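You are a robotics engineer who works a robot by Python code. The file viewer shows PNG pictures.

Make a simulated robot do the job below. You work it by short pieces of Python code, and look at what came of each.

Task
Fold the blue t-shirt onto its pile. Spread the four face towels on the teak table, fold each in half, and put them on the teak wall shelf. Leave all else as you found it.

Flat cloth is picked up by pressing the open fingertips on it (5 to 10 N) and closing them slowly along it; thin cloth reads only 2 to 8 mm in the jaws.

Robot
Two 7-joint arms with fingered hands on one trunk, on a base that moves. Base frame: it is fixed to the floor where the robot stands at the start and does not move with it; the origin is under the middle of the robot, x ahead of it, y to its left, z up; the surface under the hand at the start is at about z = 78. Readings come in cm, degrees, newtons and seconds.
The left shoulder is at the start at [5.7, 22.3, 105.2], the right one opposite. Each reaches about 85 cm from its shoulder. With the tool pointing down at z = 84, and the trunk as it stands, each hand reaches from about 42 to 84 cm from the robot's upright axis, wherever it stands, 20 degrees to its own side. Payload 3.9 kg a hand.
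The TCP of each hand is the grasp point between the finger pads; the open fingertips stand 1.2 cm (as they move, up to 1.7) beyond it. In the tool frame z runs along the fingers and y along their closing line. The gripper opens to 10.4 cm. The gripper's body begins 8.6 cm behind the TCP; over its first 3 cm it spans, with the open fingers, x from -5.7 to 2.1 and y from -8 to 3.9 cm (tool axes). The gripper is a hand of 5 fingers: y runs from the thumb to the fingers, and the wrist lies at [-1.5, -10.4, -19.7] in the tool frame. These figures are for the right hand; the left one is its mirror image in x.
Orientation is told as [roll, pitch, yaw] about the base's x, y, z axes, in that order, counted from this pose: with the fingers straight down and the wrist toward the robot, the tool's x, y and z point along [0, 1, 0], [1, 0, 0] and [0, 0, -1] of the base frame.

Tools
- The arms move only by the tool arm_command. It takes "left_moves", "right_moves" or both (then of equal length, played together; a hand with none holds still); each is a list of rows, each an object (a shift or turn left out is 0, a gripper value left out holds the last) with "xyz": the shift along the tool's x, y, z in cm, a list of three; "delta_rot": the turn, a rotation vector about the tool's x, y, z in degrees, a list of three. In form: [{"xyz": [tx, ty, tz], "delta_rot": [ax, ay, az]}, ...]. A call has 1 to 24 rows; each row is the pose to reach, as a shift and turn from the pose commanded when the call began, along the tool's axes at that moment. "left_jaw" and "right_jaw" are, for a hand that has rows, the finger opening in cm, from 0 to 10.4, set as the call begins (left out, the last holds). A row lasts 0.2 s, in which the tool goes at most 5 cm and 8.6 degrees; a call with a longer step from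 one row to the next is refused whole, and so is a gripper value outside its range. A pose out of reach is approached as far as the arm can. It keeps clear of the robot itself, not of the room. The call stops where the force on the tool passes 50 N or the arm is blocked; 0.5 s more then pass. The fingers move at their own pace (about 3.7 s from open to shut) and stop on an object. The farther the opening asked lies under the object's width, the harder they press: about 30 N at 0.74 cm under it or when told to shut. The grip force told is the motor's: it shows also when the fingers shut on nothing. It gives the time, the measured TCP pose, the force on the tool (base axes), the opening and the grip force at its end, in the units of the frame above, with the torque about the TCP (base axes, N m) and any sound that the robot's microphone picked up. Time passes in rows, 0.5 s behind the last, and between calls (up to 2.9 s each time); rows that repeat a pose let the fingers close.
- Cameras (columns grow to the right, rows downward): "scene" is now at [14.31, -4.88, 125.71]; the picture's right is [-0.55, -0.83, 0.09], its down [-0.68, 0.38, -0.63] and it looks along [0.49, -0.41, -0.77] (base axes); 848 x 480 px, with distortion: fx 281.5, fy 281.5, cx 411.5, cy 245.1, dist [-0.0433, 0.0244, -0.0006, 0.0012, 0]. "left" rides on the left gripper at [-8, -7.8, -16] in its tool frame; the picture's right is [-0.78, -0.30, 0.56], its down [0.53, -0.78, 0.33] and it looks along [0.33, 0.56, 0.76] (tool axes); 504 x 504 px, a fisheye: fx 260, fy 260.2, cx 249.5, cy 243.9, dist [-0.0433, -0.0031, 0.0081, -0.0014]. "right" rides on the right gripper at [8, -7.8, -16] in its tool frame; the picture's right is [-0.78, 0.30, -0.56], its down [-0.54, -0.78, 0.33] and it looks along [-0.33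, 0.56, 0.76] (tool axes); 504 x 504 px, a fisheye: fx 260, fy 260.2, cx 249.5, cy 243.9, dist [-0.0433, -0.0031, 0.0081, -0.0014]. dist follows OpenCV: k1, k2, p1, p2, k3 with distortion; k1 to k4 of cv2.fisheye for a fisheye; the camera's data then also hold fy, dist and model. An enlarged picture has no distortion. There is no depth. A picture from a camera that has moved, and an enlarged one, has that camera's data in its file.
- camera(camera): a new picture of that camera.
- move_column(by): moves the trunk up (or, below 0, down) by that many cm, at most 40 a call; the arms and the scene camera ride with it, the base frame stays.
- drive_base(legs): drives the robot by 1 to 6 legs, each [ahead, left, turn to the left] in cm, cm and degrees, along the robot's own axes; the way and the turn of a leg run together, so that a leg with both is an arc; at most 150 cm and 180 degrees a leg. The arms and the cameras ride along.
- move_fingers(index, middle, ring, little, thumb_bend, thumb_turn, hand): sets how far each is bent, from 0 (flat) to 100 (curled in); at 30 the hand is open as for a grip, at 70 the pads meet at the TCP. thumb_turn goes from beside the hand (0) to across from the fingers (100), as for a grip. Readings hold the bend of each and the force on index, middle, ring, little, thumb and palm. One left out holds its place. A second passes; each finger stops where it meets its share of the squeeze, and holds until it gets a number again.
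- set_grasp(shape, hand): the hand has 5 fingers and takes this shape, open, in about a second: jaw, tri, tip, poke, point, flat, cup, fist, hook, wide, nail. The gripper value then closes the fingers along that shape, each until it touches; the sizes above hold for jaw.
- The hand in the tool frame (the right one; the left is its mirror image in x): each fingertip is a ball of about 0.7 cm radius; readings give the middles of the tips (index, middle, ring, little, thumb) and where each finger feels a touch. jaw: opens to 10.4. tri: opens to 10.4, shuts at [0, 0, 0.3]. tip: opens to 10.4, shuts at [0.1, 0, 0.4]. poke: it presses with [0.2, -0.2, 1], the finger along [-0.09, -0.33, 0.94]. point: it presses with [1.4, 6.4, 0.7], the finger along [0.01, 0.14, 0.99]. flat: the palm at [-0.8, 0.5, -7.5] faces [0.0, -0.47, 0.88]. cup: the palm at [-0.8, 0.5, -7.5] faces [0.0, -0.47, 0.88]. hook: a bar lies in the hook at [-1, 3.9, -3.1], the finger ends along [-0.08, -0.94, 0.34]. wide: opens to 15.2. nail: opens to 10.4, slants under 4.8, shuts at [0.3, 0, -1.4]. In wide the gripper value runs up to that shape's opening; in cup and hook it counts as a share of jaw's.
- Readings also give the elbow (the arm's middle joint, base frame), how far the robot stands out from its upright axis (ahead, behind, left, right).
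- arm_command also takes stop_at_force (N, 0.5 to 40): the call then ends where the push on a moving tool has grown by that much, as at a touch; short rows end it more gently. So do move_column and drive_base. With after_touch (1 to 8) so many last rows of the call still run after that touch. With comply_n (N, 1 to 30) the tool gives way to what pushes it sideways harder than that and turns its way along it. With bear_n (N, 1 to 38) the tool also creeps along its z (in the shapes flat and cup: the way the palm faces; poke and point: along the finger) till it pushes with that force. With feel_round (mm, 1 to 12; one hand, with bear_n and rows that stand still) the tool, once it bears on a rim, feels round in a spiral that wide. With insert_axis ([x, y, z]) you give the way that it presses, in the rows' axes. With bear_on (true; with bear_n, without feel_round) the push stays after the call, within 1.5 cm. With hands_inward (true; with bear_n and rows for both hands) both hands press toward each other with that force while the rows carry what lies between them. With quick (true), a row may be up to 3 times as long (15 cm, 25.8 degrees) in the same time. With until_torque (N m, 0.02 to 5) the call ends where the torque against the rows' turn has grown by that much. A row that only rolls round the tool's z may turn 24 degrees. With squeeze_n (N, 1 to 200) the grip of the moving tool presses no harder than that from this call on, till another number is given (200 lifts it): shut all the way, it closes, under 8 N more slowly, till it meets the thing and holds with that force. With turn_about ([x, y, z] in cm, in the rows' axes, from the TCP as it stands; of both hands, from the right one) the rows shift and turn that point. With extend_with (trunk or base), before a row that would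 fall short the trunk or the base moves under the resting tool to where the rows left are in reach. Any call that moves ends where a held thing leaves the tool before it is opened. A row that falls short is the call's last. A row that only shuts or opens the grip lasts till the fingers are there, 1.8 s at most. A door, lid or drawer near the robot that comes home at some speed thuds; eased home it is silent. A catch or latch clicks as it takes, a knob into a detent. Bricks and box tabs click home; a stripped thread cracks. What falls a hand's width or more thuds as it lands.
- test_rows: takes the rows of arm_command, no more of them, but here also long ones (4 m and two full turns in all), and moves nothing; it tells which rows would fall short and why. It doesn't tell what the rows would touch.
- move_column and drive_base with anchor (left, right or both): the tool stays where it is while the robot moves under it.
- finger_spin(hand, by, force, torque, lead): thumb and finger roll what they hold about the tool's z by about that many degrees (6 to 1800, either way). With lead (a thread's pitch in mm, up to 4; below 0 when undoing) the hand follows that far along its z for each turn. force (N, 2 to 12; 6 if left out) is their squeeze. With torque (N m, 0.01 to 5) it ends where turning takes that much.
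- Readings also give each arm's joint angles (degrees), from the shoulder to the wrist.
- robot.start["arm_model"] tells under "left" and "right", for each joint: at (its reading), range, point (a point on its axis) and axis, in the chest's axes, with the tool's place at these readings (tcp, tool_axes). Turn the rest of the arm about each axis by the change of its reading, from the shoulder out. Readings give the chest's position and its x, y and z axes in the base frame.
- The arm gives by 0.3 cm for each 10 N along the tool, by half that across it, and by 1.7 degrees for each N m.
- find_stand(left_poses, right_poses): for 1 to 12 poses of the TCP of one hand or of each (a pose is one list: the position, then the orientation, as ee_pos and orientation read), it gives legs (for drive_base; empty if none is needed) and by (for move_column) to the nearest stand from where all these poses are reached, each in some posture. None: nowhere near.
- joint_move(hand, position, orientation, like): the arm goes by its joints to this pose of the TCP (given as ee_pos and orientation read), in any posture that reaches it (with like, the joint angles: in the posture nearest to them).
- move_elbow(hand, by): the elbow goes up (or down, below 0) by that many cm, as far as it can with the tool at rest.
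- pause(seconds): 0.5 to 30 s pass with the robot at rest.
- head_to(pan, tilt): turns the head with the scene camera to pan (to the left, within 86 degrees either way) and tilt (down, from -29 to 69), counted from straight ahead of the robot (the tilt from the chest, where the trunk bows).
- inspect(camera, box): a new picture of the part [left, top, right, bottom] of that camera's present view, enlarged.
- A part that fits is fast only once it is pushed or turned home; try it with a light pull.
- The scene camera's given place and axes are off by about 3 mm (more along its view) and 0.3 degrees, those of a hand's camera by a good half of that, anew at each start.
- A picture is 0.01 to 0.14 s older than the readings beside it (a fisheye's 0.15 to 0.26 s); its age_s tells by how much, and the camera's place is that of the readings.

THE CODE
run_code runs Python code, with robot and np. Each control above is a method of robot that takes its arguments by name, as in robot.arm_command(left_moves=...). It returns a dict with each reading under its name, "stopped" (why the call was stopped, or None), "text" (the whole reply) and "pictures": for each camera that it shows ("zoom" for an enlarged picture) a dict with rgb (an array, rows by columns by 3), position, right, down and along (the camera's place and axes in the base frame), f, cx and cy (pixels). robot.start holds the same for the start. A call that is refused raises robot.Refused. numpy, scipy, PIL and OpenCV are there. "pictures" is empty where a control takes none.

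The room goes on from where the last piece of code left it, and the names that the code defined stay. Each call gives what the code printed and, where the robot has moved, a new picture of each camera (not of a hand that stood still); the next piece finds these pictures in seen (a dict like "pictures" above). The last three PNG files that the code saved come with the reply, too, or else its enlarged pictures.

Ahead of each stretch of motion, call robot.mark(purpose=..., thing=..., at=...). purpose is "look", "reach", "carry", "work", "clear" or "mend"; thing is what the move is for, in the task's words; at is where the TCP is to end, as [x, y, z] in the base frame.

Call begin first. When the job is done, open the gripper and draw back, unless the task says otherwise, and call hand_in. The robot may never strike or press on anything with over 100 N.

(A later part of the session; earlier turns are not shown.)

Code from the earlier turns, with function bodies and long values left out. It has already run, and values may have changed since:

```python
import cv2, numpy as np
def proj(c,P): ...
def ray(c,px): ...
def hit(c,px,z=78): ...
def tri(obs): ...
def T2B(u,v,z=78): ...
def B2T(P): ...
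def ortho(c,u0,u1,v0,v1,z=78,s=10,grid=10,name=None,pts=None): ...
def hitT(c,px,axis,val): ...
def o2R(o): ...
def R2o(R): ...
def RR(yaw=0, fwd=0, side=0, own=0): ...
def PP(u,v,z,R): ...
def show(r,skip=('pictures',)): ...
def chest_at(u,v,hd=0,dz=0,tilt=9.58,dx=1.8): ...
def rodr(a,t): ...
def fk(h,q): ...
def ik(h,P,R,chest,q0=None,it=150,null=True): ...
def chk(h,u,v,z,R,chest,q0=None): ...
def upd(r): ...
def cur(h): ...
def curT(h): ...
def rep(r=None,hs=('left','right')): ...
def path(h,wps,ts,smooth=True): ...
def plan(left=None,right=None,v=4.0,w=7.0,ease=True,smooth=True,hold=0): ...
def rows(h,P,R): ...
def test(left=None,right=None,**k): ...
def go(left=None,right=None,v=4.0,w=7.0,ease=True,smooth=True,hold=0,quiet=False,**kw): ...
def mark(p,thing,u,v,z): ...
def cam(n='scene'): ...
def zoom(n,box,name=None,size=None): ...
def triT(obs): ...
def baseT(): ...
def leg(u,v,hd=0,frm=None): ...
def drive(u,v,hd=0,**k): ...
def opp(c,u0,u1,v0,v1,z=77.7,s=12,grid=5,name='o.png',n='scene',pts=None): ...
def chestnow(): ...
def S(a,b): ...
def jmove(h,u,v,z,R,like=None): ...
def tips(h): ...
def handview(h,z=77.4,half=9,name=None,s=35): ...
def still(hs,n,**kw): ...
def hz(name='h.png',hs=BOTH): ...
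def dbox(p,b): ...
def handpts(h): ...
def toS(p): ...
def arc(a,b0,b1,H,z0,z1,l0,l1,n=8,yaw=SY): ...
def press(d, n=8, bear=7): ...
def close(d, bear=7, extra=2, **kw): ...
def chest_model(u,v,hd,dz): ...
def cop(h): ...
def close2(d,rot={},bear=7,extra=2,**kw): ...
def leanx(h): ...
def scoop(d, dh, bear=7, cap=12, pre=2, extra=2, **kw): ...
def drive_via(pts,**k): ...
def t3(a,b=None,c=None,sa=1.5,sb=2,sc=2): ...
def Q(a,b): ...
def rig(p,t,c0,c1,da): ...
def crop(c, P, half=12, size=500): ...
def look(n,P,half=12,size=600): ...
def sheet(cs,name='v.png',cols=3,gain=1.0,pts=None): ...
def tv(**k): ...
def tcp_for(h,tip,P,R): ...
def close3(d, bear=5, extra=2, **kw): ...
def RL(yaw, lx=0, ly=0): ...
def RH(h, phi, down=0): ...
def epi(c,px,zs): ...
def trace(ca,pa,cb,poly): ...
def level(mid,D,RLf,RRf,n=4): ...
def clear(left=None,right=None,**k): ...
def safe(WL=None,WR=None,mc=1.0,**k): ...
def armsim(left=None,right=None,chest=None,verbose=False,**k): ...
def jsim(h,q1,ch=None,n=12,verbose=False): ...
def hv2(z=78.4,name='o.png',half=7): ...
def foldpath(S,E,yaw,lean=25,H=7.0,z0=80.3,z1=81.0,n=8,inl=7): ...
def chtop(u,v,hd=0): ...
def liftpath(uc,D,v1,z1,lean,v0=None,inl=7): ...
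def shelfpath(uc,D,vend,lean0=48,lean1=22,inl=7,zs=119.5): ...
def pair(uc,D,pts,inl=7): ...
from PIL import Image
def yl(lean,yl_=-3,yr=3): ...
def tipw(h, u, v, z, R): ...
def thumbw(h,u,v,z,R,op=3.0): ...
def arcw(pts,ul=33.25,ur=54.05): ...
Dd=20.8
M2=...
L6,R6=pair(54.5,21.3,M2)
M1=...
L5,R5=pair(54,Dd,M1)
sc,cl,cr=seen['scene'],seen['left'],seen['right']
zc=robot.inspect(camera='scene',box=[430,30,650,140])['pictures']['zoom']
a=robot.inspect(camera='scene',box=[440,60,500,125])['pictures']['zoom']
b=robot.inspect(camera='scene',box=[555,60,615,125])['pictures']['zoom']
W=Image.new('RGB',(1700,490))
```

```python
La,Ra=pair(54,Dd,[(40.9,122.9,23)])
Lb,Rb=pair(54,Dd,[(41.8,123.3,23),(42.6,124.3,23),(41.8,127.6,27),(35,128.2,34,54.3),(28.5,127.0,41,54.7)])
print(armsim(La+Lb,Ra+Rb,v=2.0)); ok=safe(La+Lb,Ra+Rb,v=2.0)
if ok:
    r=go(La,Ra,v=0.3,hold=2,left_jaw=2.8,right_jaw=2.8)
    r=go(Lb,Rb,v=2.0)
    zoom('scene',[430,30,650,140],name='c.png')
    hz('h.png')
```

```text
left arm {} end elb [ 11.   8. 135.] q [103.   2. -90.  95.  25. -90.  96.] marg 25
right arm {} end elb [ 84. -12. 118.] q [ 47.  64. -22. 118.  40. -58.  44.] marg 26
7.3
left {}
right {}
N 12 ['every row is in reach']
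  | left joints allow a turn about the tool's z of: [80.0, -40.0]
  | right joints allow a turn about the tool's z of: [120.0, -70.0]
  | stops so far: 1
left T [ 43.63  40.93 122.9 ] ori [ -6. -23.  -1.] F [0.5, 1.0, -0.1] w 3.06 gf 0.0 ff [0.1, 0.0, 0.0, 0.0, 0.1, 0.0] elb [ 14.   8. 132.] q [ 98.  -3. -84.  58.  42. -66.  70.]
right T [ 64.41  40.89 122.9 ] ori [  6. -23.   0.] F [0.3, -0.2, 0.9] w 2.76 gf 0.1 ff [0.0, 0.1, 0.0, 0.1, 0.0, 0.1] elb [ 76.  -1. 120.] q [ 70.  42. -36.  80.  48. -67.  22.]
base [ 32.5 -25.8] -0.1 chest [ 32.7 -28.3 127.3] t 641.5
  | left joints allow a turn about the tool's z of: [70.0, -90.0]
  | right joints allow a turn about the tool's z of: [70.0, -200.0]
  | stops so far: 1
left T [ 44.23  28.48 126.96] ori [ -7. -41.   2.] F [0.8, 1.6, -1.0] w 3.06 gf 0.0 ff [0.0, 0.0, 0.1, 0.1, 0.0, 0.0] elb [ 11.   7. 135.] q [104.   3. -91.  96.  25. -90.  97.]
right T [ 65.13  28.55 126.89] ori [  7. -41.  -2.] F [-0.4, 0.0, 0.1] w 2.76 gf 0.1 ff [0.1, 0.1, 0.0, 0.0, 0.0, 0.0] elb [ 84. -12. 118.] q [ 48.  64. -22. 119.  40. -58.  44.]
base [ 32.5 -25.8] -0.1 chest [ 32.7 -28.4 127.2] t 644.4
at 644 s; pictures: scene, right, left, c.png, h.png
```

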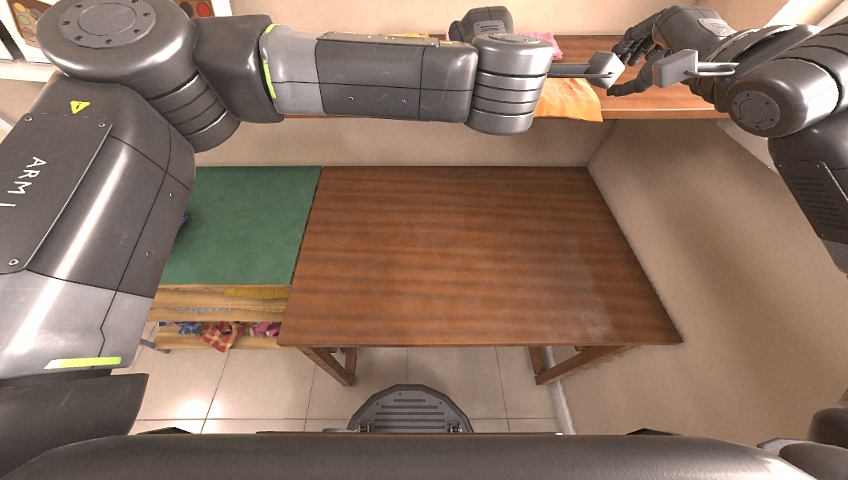

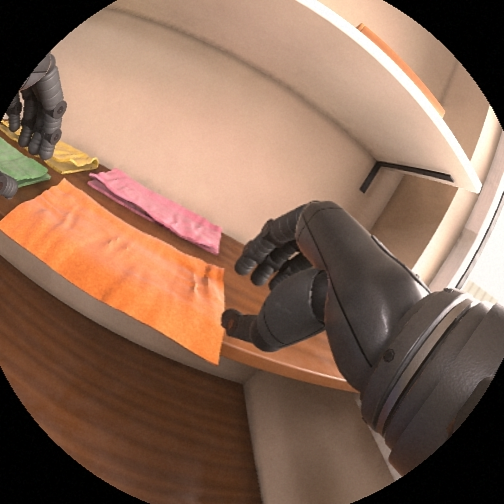

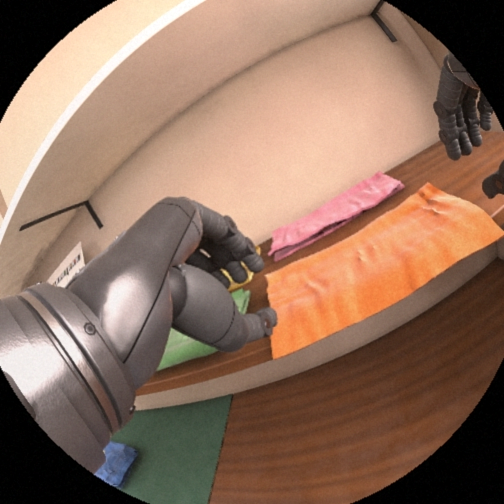

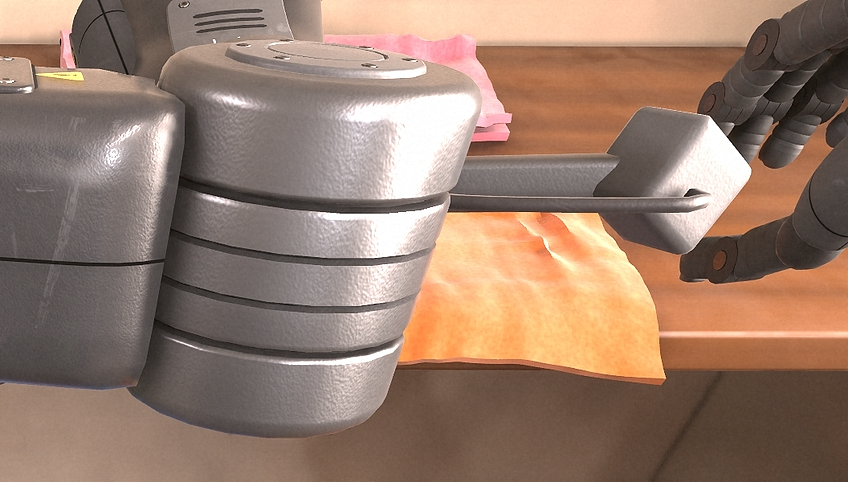

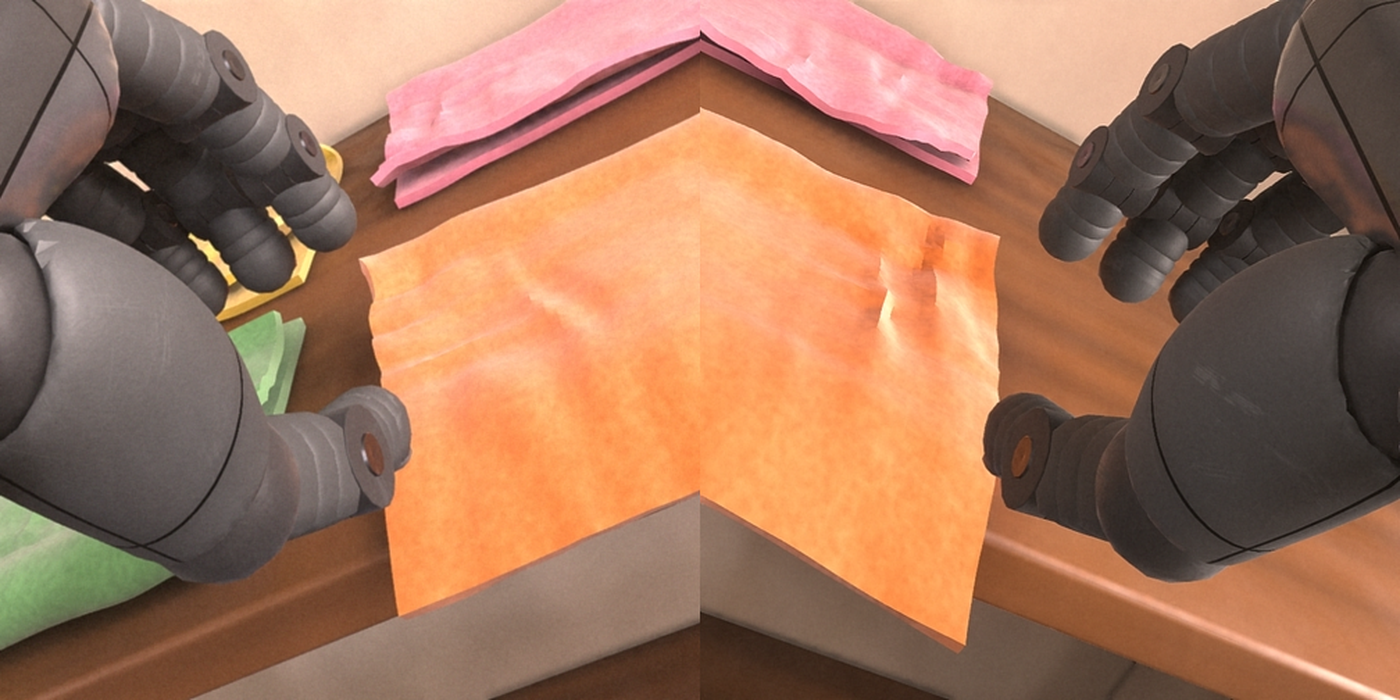

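```python
zl=robot.inspect(camera='left',box=[230,290,350,410])['pictures']['zoom']
zr=robot.inspect(camera='right',box=[150,280,270,400])['pictures']['zoom']
zl2=robot.inspect(camera='left',box=[440,180,504,290])['pictures']['zoom']
zr2=robot.inspect(camera='right',box=[0,170,70,280])['pictures']['zoom']
zc=robot.inspect(camera='scene',box=[430,30,650,140])['pictures']['zoom']
W=Image.new('RGB',(1008,1008)); W.paste(Image.fromarray(zl['rgb']),(0,0)); W.paste(Image.fromarray(zr['rgb']),(504,0)); W.paste(Image.fromarray(zr2['rgb']),(0,504)); W.paste(Image.fromarray(zl2['rgb']),(504,504)); W.save('v.png')
```

```text
at 644 s; pictures: v.png
```

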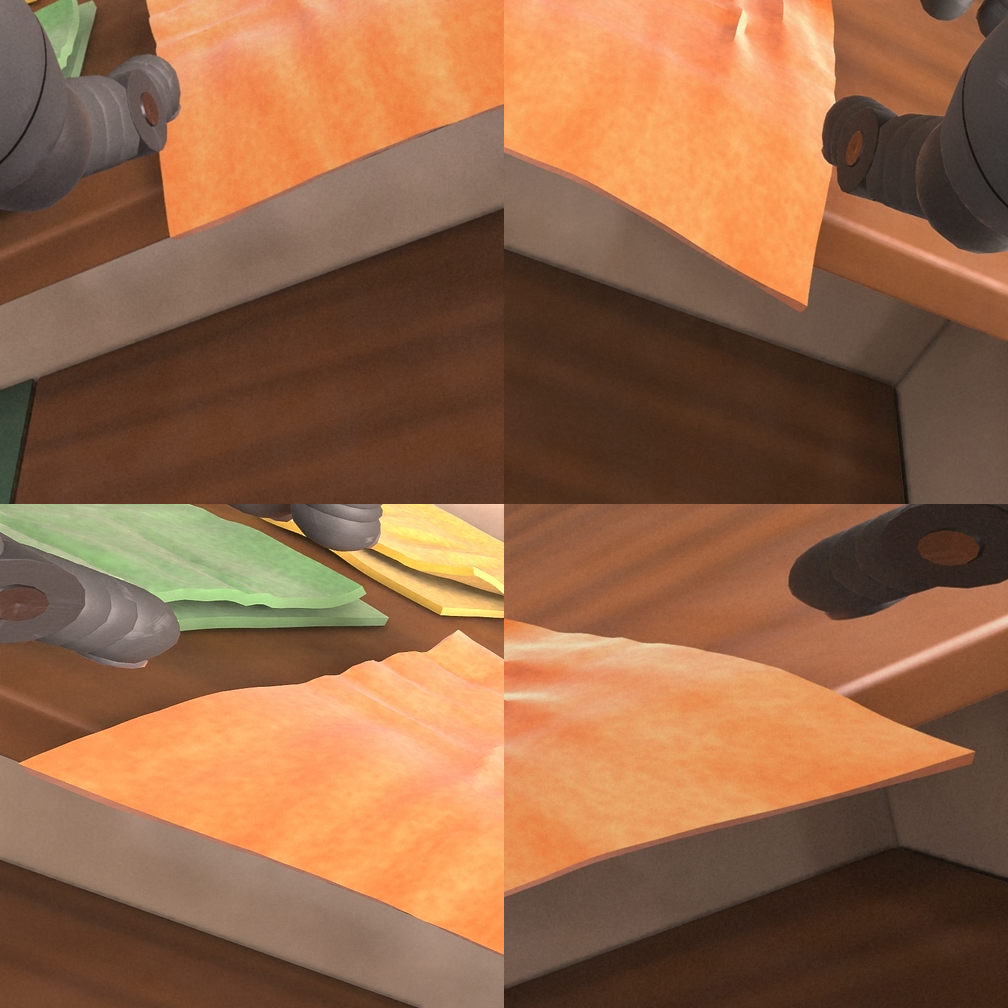

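```python
print('L',triT([(zl,(170,236)),(zr2,(21,259))]))
print('R',triT([(zr,(304,306)),(zl2,(470,249))]))
print('R2',triT([(zr,(304,306)),(zc,(664,379))]))
# rim: highlight line and lower edge of the front face
for nm,c,px in [('hl L',zl,(100,218)),('hl R',zr,(400,250)),('hl R from L',zl2,(420,158)),('hl sc',zc,(740,336))]:
    print(nm,[np.round(hitT(c,px,2,z),1) for z in (119.3,119.6,119.9)])
for nm,c,px in [('lo L',zl,(80,272)),('lo R',zr,(400,300)),('lo R from L',zl2,(450,197)),('lo sc',zc,(740,371))]:
    print(nm,[np.round(hitT(c,px,2,z),1) for z in (116.3,116.6,117,117.5)])
for nm,c,px in [('edgeL',zl,(280,194)),('edgeL',zl,(400,143)),('edgeR',zr,(200,247)),('edgeR',zr,(80,180))]:
    print(nm,[np.round(hitT(c,px,2,z),1) for z in (118.6,119.0,119.4)])
print('crease',triT([(seen['left'],(266,275)),(seen['right'],(65,180))]),triT([(seen['left'],(428,183)),(seen['right'],(223,268))]))
```

```text
L (array([ 41.2,  29.6, 118.9]), array([2.5, 3.4]))
R (array([ 67.4,  28.3, 119.1]), array([5.1, 7.1]))
R2 (array([ 67.9,  28.8, 118.5]), array([11.7,  6.1]))
hl L [array([ 38.8,  31.1, 119.3]), array([ 39. ,  30.8, 119.6]), array([ 39.2,  30.4, 119.9])]
hl R [array([ 70.6,  31.7, 119.3]), array([ 70.4,  31.3, 119.6]), array([ 70.1,  31. , 119.9])]
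hl R from L [array([ 69.8,  31.3, 119.3]), array([ 69.4,  30.9, 119.6]), array([ 69. ,  30.5, 119.9])]
hl sc [array([ 72. ,  30.7, 119.3]), array([ 71.6,  30.2, 119.6]), array([ 71.2,  29.6, 119.9])]
lo L [array([ 35.8,  32.7, 116.3]), array([ 36. ,  32.4, 116.6]), array([ 36.4,  31.9, 117. ]), array([ 36.8,  31.4, 117.5])]
lo R [array([ 72.7,  33.3, 116.3]), array([ 72.5,  32.9, 116.6]), array([ 72.2,  32.5, 117. ]), array([ 71.8,  31.9, 117.5])]
lo R from L [array([ 72. ,  33.1, 116.3]), array([ 71.6,  32.8, 116.6]), array([ 71.2,  32.3, 117. ]), array([ 70.6,  31.7, 117.5])]
lo sc [array([ 74.8,  32.7, 116.3]), array([ 74.3,  32.2, 116.6]), array([ 73.8,  31.6, 117. ]), array([ 73.1,  30.7, 117.5])]
edgeL [array([ 44.6,  30. , 118.6]), array([ 44.8,  29.5, 119. ]), array([ 44.9,  29.1, 119.4])]
edgeL [array([ 48.3,  30.1, 118.6]), array([ 48.4,  29.6, 119. ]), array([ 48.4,  29.2, 119.4])]
edgeR [array([ 64.5,  29.6, 118.6]), array([ 64.3,  29.1, 119. ]), array([ 64.2,  28.7, 119.4])]
edgeR [array([ 60.9,  30.2, 118.6]), array([ 60.9,  29.7, 119. ]), array([ 60.8,  29.3, 119.4])]
crease (array([ 41.2,  42.9, 121.7]), array([1.1, 1.1])) (array([ 65.9,  40.5, 122.9]), array([1.2, 1.2]))
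at 644 s; pictures: none, as the robot has not moved
```

```python
def thw(h,u,v,z,lean,op,inl=4):
    R=RR(-3,lean,inl) if h=='left' else RR(3,lean,-inl)
    t=np.array([0,-(op/2+0.8),0.2])
    q=B2T(np.array(T2B(u,v,z))-R@t); return [q[0],q[1],q[2],R]
def fing(h,w,op):
    s=1 if h=='right' else -1
    out=[]
    for t in ([0.6*s,op/2+0.75,0.3],[-1.1*s,op/2+0.75,0.4],[-2.8*s,op/2+0.85,0],[-4.3*s,op/2+0.8,-1.4]):
        out.append(np.round(B2T(np.array(T2B(*w[:3]))+w[3]@np.array(t)),1))
    return out
OP=4.6
NL=[thw('left',43.7,25.8,122.5,50,OP),thw('left',43.6,26.3,118.3,58,OP),thw('left',43.6,27.8,117.2,60,OP)]
NR=[thw('right',65.2,25.8,122.5,50,OP),thw('right',65.2,26.3,118.3,58,OP),thw('right',65.2,27.6,117.2,60,OP)]
N2L=[thw('left',43.6,29.8,117.3,60,OP),thw('left',43.6,29.9,119.5,60,OP),thw('left',43.6,30.2,120.6,60,OP)]
N2R=[thw('right',65.2,29.8,117.3,60,OP),thw('right',65.2,29.9,119.5,60,OP),thw('right',65.2,30.2,120.6,60,OP)]
for w in NL+N2L: print(np.round(w[:3],1),fing('left',w,OP))
print(fing('right',N2R[0],OP))
print(armsim(NL+N2L,NR+N2R,v=2)); print(safe(NL+N2L,NR+N2R,v=2))
```

```text
[ 43.7  27.6 125. ] [array([ 44.3,  29.8, 127.2]), array([ 42.6,  29.9, 127.1]), array([ 40.9,  29.8, 127.3]), array([ 39.3,  28.7, 128.2])]
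[ 43.6  27.8 121. ] [array([ 44.2,  29.6, 123.5]), array([ 42.5,  29.8, 123.4]), array([ 40.8,  29.5, 123.6]), array([ 39.2,  28.3, 124.3])]
[ 43.6  29.2 120. ] [array([ 44.2,  30.9, 122.5]), array([ 42.5,  31.1, 122.4]), array([ 40.7,  30.8, 122.6]), array([ 39.2,  29.6, 123.3])]
[ 43.6  31.2 120.1] [array([ 44.2,  32.9, 122.6]), array([ 42.5,  33.1, 122.5]), array([ 40.7,  32.8, 122.7]), array([ 39.2,  31.6, 123.4])]
[ 43.6  31.3 122.3] [array([ 44.2,  33. , 124.8]), array([ 42.5,  33.2, 124.7]), array([ 40.7,  32.9, 124.9]), array([ 39.2,  31.7, 125.6])]
[ 43.6  31.6 123.4] [array([ 44.2,  33.3, 125.9]), array([ 42.5,  33.5, 125.8]), array([ 40.7,  33.2, 126. ]), array([ 39.2,  32. , 126.7])]
[array([ 64.6,  32.9, 122.6]), array([ 66.3,  33.1, 122.5]), array([ 68.1,  32.8, 122.7]), array([ 69.6,  31.6, 123.4])]
left arm {} end elb [ 12.   8. 133.] q [ 100.   -0. -106.   93.    3.  -92.  108.] marg 23
right arm {} end elb [ 82. -14. 112.] q [ 28.  56. -17. 117.   2. -37.  57.] marg 27
6.4
left {'teak': (3.7, 'knuckle')}
right {'teak': (3.7, 'knuckle')}
N 9 ['every row is in reach']
True
at 644 s; pictures: scene
```

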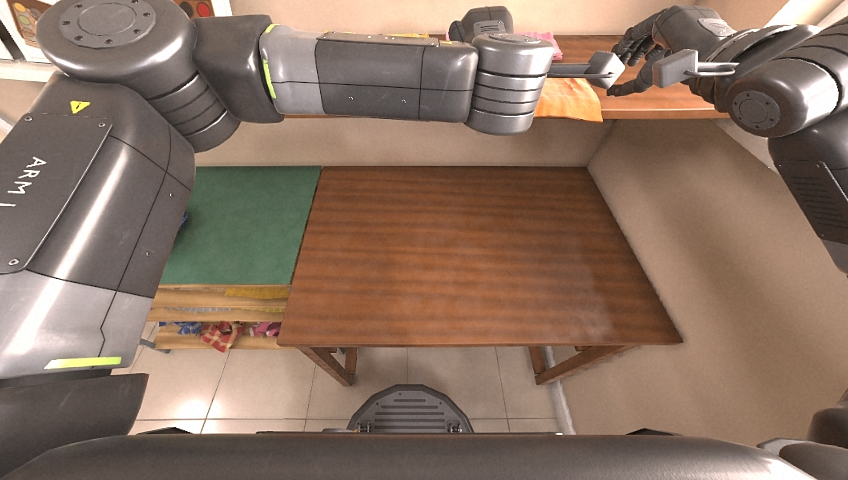

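```python
mark('mend','orange face towel',65.2,31.2,120.1)
r=go(NL,NR,v=1.8,left_jaw=OP,right_jaw=OP)
print(tips('left')); print(tips('right'))
hz('h.png')
zl2=robot.inspect(camera='left',box=[400,80,504,260])['pictures']['zoom']
zr2=robot.inspect(camera='right',box=[0,80,110,260])['pictures']['zoom']
W=Image.new('RGB',(1008,504)); W.paste(Image.fromarray(zr2['rgb']),(0,0)); W.paste(Image.fromarray(zl2['rgb']),(504,0)); W.save('v.png')
```

```text
| left joints allow a turn about the tool's z of: [120.0, -40.0]
  | right joints allow a turn about the tool's z of: [140.0, -40.0]
  | stops so far: 1
left T [ 43.56  29.1  119.96] ori [ -2. -60.   1.] F [1.1, 1.9, -0.7] w 4.53 gf 0.0 ff [0.0, 0.0, 0.0, 0.0, 0.0, 0.0] elb [ 13.   8. 131.] q [  97.   -1. -109.   98.    0.  -98.  110.]
right T [ 65.27  28.88 120.05] ori [  3. -60.  -1.] F [-0.2, 0.6, 0.7] w 4.37 gf 0.0 ff [0.1, 0.0, 0.1, 0.0, 0.1, 0.0] elb [ 82. -18. 110.] q [ 16.  55. -10. 122.  -3. -35.  60.]
base [ 32.5 -25.8] -0.1 chest [ 32.7 -28.5 127.3] t 646.2
[[ 44.1619556   30.98156609 122.355896  ]
 [ 42.42057921  30.96718261 122.37325635]
 [ 40.94102205  30.63393236 122.47353031]
 [ 39.25678337  29.80666571 123.28616183]
 [ 43.54206961  27.88358354 117.153546  ]]
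[[ 64.61791273  30.66764083 122.32691616]
 [ 66.31989554  30.73628527 122.43527873]
 [ 67.96313827  30.44583499 122.56601502]
 [ 69.6352646   29.42432593 123.37063466]
 [ 65.23324857  27.55176756 117.23840994]]
at 646 s; pictures: scene, right, left, h.png, v.png
```

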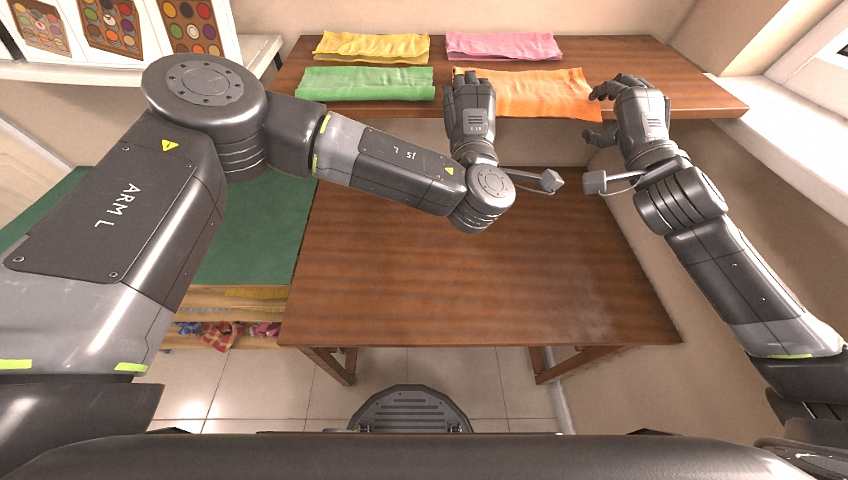

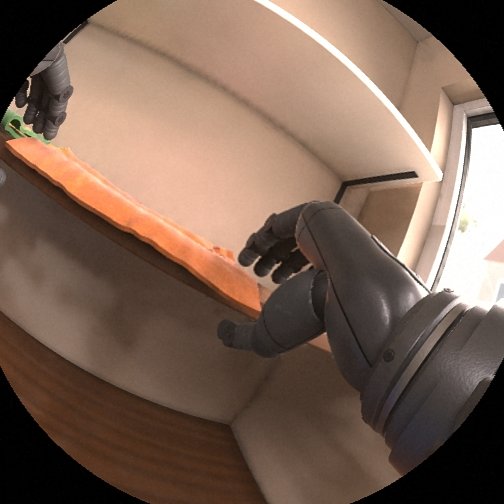

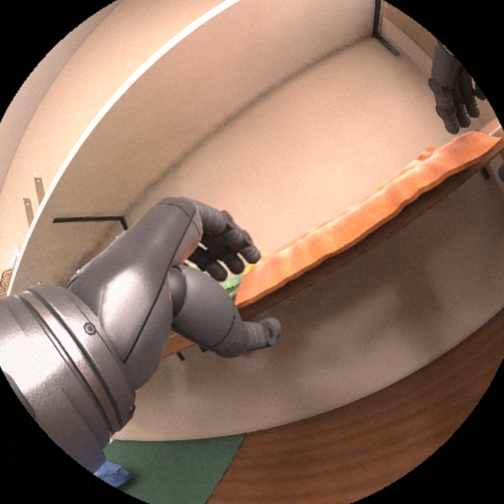

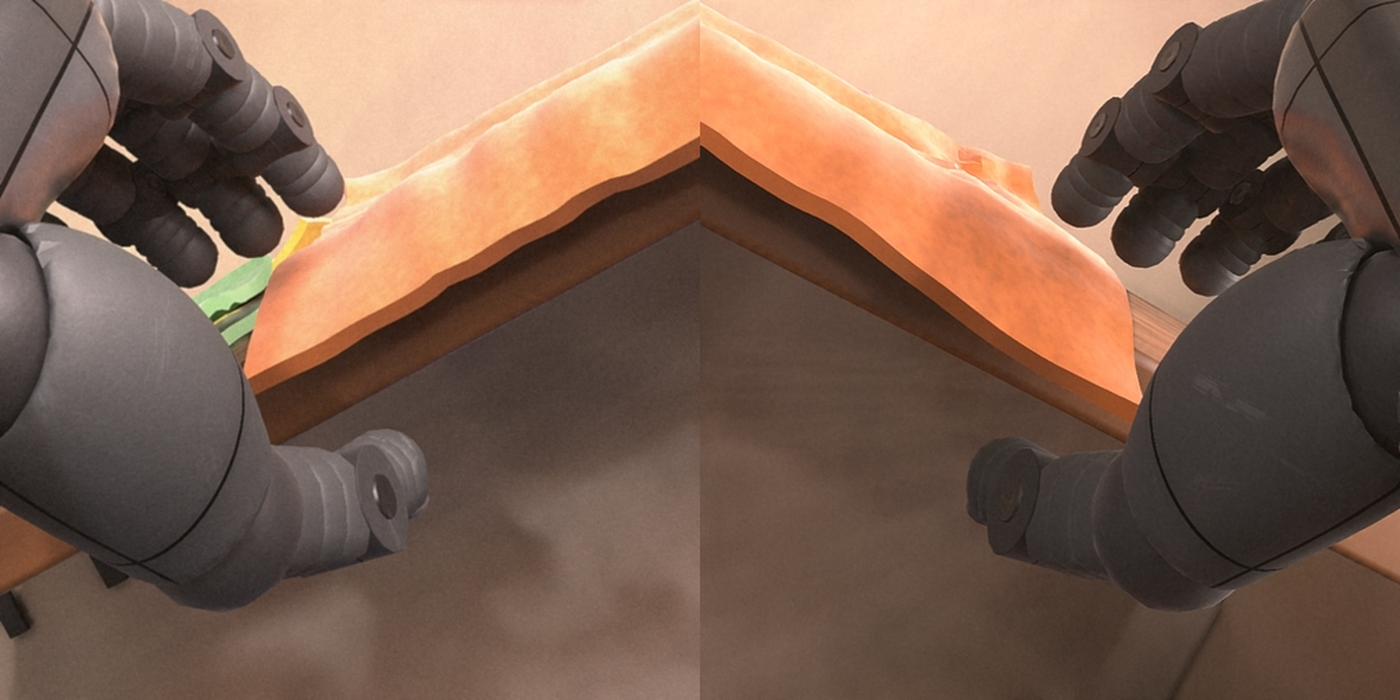

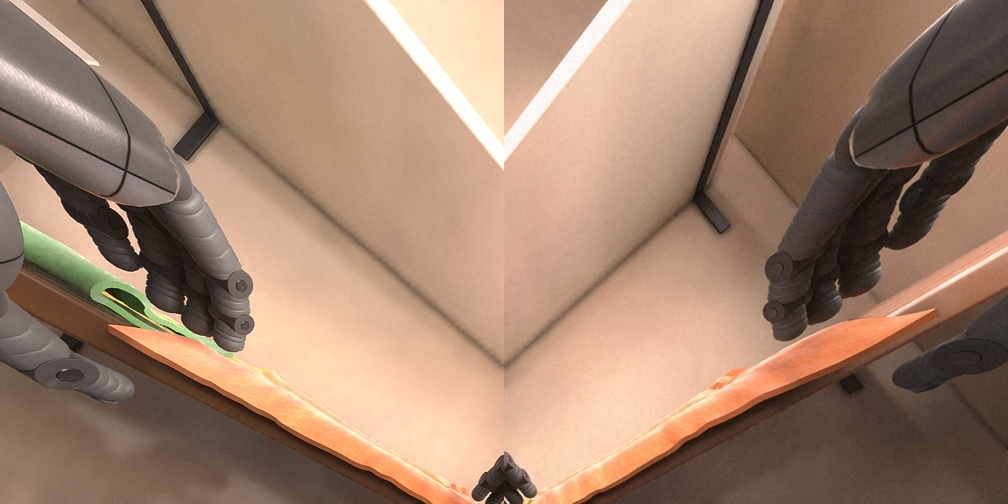

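```python
zl3=robot.inspect(camera='left',box=[230,230,350,350])['pictures']['zoom']
zr3=robot.inspect(camera='right',box=[150,230,270,350])['pictures']['zoom']
W=Image.new('RGB',(1008,504)); W.paste(Image.fromarray(zl3['rgb']),(0,0)); W.paste(Image.fromarray(zr3['rgb']),(504,0)); W.save('v.png')
```

```text
at 646 s; pictures: v.png
```

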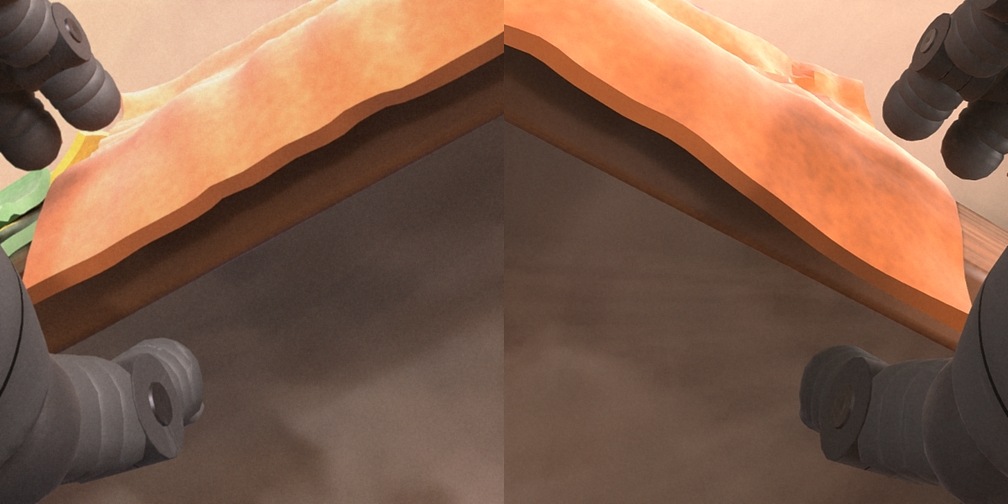

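```python
for nm,c,px,v in [('shelf lo L',zl3,(200,273),31.2),('shelf lo R',zr3,(300,273),31.2),('edge top L',zl3,(140,228),29.5),('edge bot L',zl3,(140,246),29.7),('edge top R',zr3,(345,245),29),('edge bot R',zr3,(345,264),29.2)]:
    print(nm,np.round(hitT(c,px,1,v),2),np.round(hitT(c,px,1,v+1),2))
for nm,c,px in [('lo L',zl,(80,272)),('lo R',zr,(400,300))]:
    print(nm,[np.round(hitT(c,px,2,z),2) for z in (117.7,117.9,118.1)])
for nm,c,px in [('edgeL',zl,(245,206)),('edgeR',zr,(235,262))]:
    print(nm,[np.round(hitT(c,px,2,z),2) for z in (118.8,119.1,119.4,119.7)])
```

```text
shelf lo L [ 44.24  31.2  117.96] [ 43.89  32.2  117.79]
shelf lo R [ 64.66  31.2  118.11] [ 64.99  32.2  117.94]
edge top L [ 44.24  29.5  119.59] [ 43.86  30.5  119.49]
edge bot L [ 43.96  29.7  119.25] [ 43.57  30.7  119.14]
edge top R [ 64.42  29.   119.36] [ 64.78  30.   119.24]
edge bot R [ 64.69  29.2  119.01] [ 65.07  30.2  118.88]
lo L [array([ 36.94,  31.13, 117.7 ]), array([ 37.11,  30.89, 117.9 ]), array([ 37.28,  30.66, 118.1 ])]
lo R [array([ 71.65,  31.63, 117.7 ]), array([ 71.49,  31.4 , 117.9 ]), array([ 71.33,  31.16, 118.1 ])]
edgeL [array([ 43.58,  29.85, 118.8 ]), array([ 43.72,  29.5 , 119.1 ]), array([ 43.86,  29.15, 119.4 ]), array([ 44.  ,  28.81, 119.7 ])]
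edgeR [array([ 65.44,  29.33, 118.8 ]), array([ 65.3 ,  28.99, 119.1 ]), array([ 65.17,  28.66, 119.4 ]), array([ 65.04,  28.33, 119.7 ])]
at 646 s; pictures: none, as the robot has not moved
```

```python
N2L=[thw('left',43.6,29.5,117.7,60,OP),thw('left',43.6,29.8,119.3,60,OP),thw('left',43.6,29.95,120.3,60,OP),thw('left',43.6,30.4,121.0,60,OP)]
N2R=[thw('right',65.2,29.6,117.6,60,OP),thw('right',65.2,30.0,119.3,60,OP),thw('right',65.2,30.1,120.3,60,OP),thw('right',65.2,30.4,121.0,60,OP)]
r=go(N2L,N2R,v=0.6)
print(tips('left')); print(tips('right'))
hz('h.png')
```

```text
| left joints allow a turn about the tool's z of: [110.0, -90.0]
  | right joints allow a turn about the tool's z of: [150.0, -30.0]
  | stops so far: 1
left T [ 43.68  31.45 123.79] ori [ -3. -60.   1.] F [-3.1, 4.0, -2.4] w 4.88 gf 0.0 ff [0.0, 0.1, 0.0, 0.0, 4.5, 0.1] elb [ 12.   8. 133.] q [ 100.    0. -106.   94.    3.  -91.  107.]
right T [ 65.2   31.51 123.83] ori [  2. -60.  -1.] F [-4.5, 2.2, -1.7] w 4.78 gf 0.1 ff [0.0, 0.0, 0.1, 0.1, 5.1, 0.0] elb [ 81. -14. 112.] q [ 30.  56. -17. 117.   4. -39.  55.]
base [ 32.5 -25.8] -0.1 chest [ 32.7 -28.7 127.2] t 648.8
[[ 44.28082019  33.31673623 126.18920111]
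 [ 42.5393178   33.31812914 126.19741609]
 [ 41.05629609  32.99829219 126.28988734]
 [ 39.36038758  32.18627823 127.0935836 ]
 [ 43.71196921  29.98670959 120.63629817]]
[[ 64.54721707  33.32079179 126.08967014]
 [ 66.24903458  33.37265411 126.20936764]
 [ 67.88824303  33.06621448 126.35355641]
 [ 69.54412807  32.03326537 127.1769402 ]
 [ 65.21121808  30.01866341 120.6597115 ]]
at 649 s; pictures: scene, right, left, h.png
```

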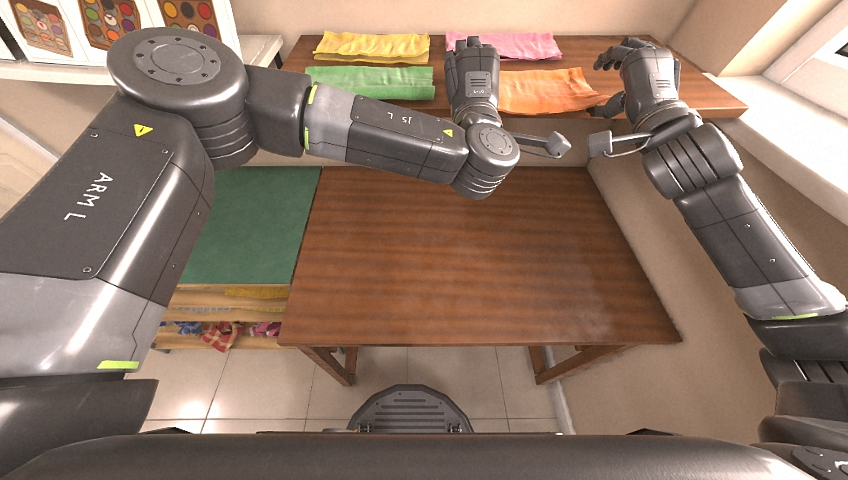

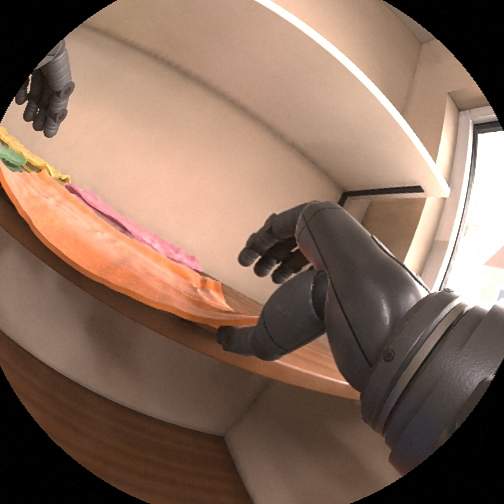

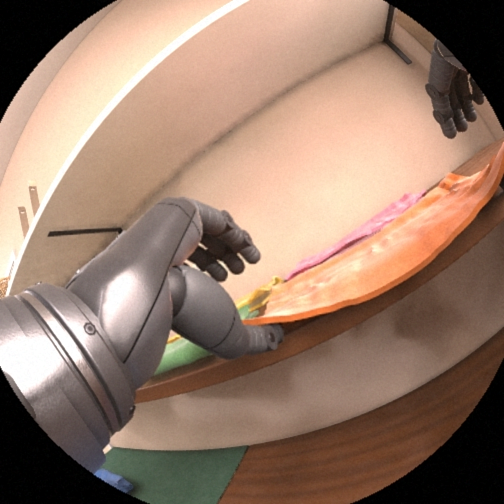

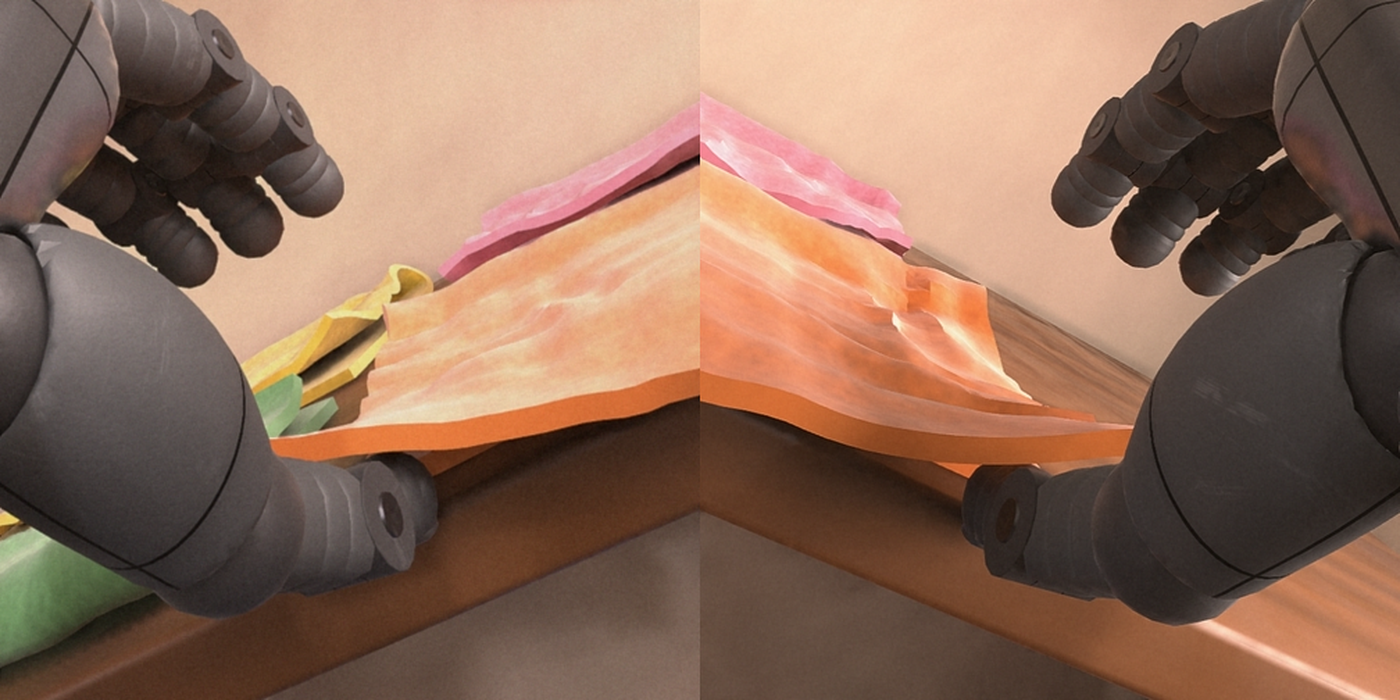

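```python
Lc=[[43.6,30.3,122.15,RR(-3,60,4)]]; Rc=[[65.2,30.35,122.15,RR(3,60,-4)]]
r=go(Lc,Rc,v=0.29,ease=False,hold=2,left_jaw=0,right_jaw=0)
print(tips('left')); print(tips('right'))
hz('h.png')
```

```text
| left joints allow a turn about the tool's z of: [150.0, -80.0]
  | right joints allow a turn about the tool's z of: [140.0, -30.0]
  | stops so far: 1
left T [ 43.65  30.33 122.17] ori [ -3. -60.   1.] F [-5.3, 3.4, -0.7] w 0.0 gf 4.1 ff [0.0, 0.1, 0.0, 0.1, 6.5, 0.1] elb [ 12.   8. 132.] q [  99.   -0. -107.   96.    2.  -94.  109.]
right T [ 65.16  30.64 122.11] ori [  3. -60.  -1.] F [-0.3, -0.1, 0.3] w 0.0 gf 26.4 ff [0.0, 0.0, 0.0, 0.0, 0.0, 0.1] elb [ 81. -15. 110.] q [ 23.  55. -14. 119.   0. -37.  57.]
base [ 32.5 -25.8] -0.1 chest [ 32.7 -28.7 127.4] t 652.2
[[ 44.35122319  30.61957777 122.13413948]
 [ 42.47983866  30.74796012 121.9044921 ]
 [ 41.0217077   30.37236698 122.0965439 ]
 [ 39.34287065  29.52316883 122.87176559]
 [ 43.69448992  30.05722928 120.60529496]]
[[ 64.60821165  30.80297831 121.88170746]
 [ 66.31845327  30.60442491 121.62103496]
 [ 67.93076169  30.6241183  122.05424821]
 [ 69.50557103  29.77372191 122.74229002]
 [ 64.87873708  30.2192417  120.87648731]]
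at 653 s; pictures: scene, right, left, h.png
```

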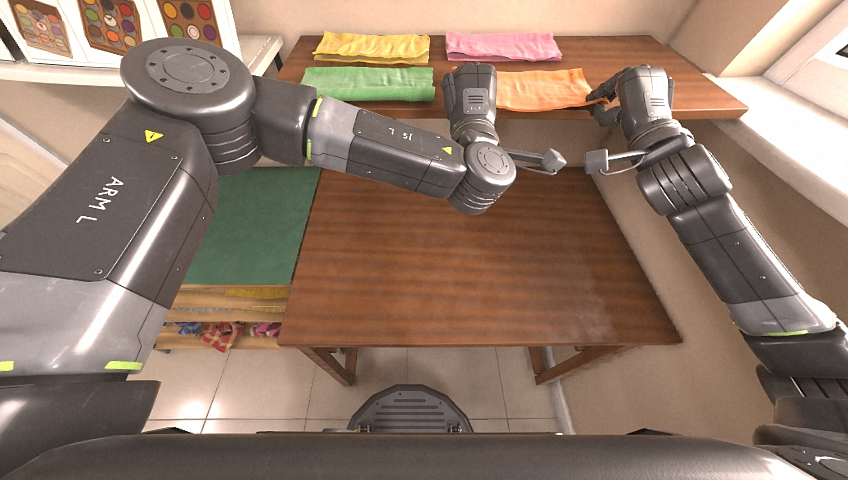

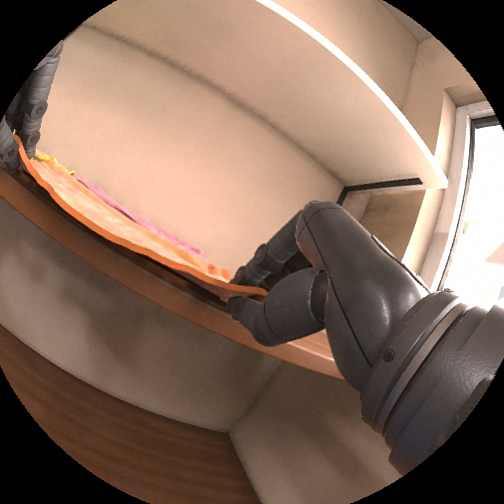

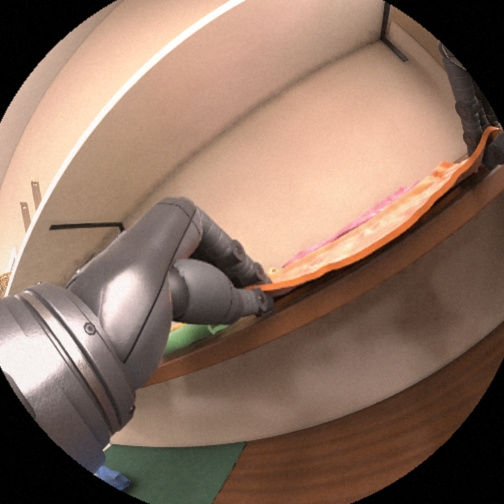

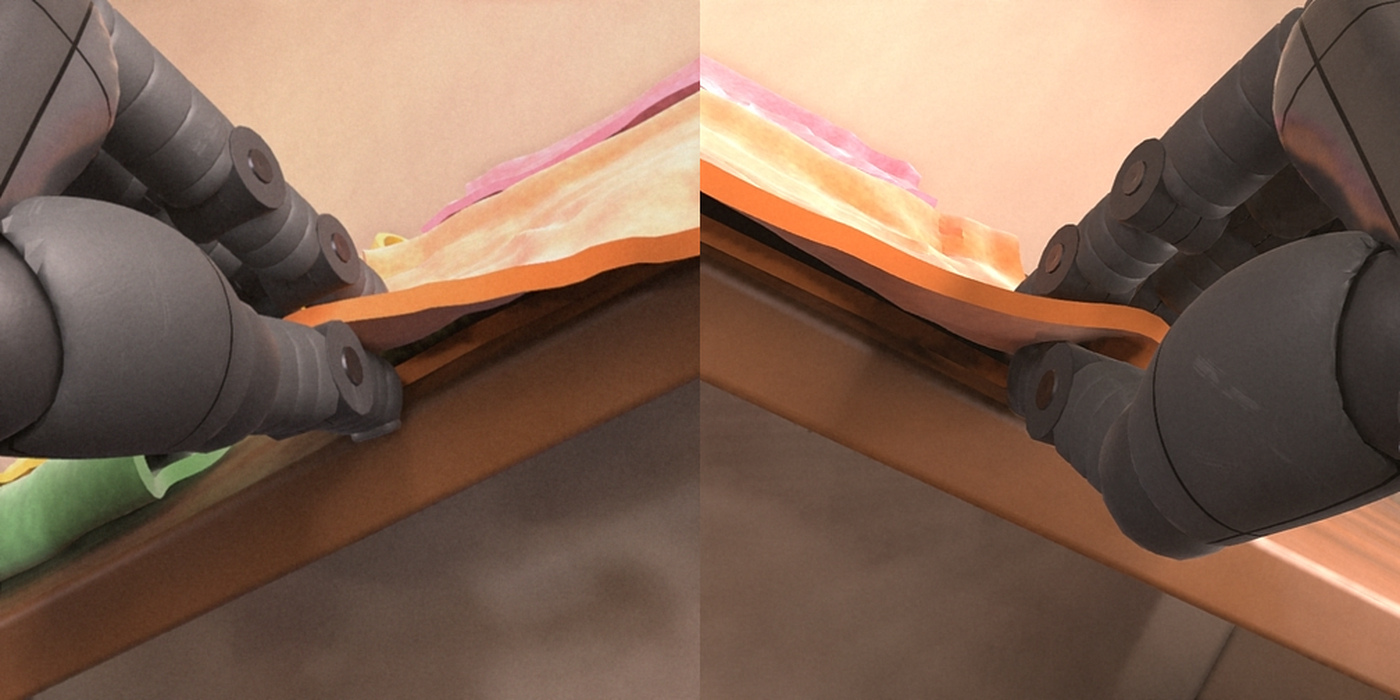

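```python
Lc=[[43.6,29.95,122.7,RR(-3,60,4)],[43.6,30.2,123.6,RR(-3,59,4)]]; Rc=[[65.2,30.3,122.7,RR(3,60,-4)],[65.2,30.3,123.6,RR(3,59,-4)]]
r=go(Lc,Rc,v=0.35,ease=False,hold=2)
print(tips('left')); print(tips('right'))
hz('h.png')
```

```text
| left joints allow a turn about the tool's z of: [110.0, -80.0]
  | right joints allow a turn about the tool's z of: [140.0, -30.0]
  | stops so far: 1
left T [ 43.48  30.55 123.62] ori [ -3. -59.   1.] F [0.7, 1.7, -0.7] w 0.0 gf 30.1 ff [0.0, 0.0, 0.0, 0.0, 0.0, 0.0] elb [ 12.   8. 133.] q [ 100.    0. -105.   96.    4.  -94.  107.]
right T [ 65.29  30.33 123.59] ori [  3. -59.  -1.] F [0.2, 0.4, 0.2] w 0.0 gf 30.2 ff [0.1, 0.1, 0.1, 0.0, 0.1, 0.0] elb [ 82. -15. 112.] q [ 26.  58. -15. 120.   4. -39.  58.]
base [ 32.5 -25.8] -0.1 chest [ 32.7 -28.5 127.3] t 655.7
[[ 44.12034298  31.00927079 123.6337862 ]
 [ 42.27433573  30.85809645 123.30529946]
 [ 40.85128298  30.56716007 123.55263913]
 [ 39.18268585  29.70985489 124.34093566]
 [ 43.51695264  30.52509418 122.5416813 ]]
[[ 64.7245036   30.6623079  123.44575933]
 [ 66.42615358  30.30814082 123.11191351]
 [ 68.05957024  30.31780531 123.52851476]
 [ 69.63548112  29.48119163 124.23078426]
 [ 65.18100546  29.8397429  122.52207493]]
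at 656 s; pictures: scene, right, left, h.png
```

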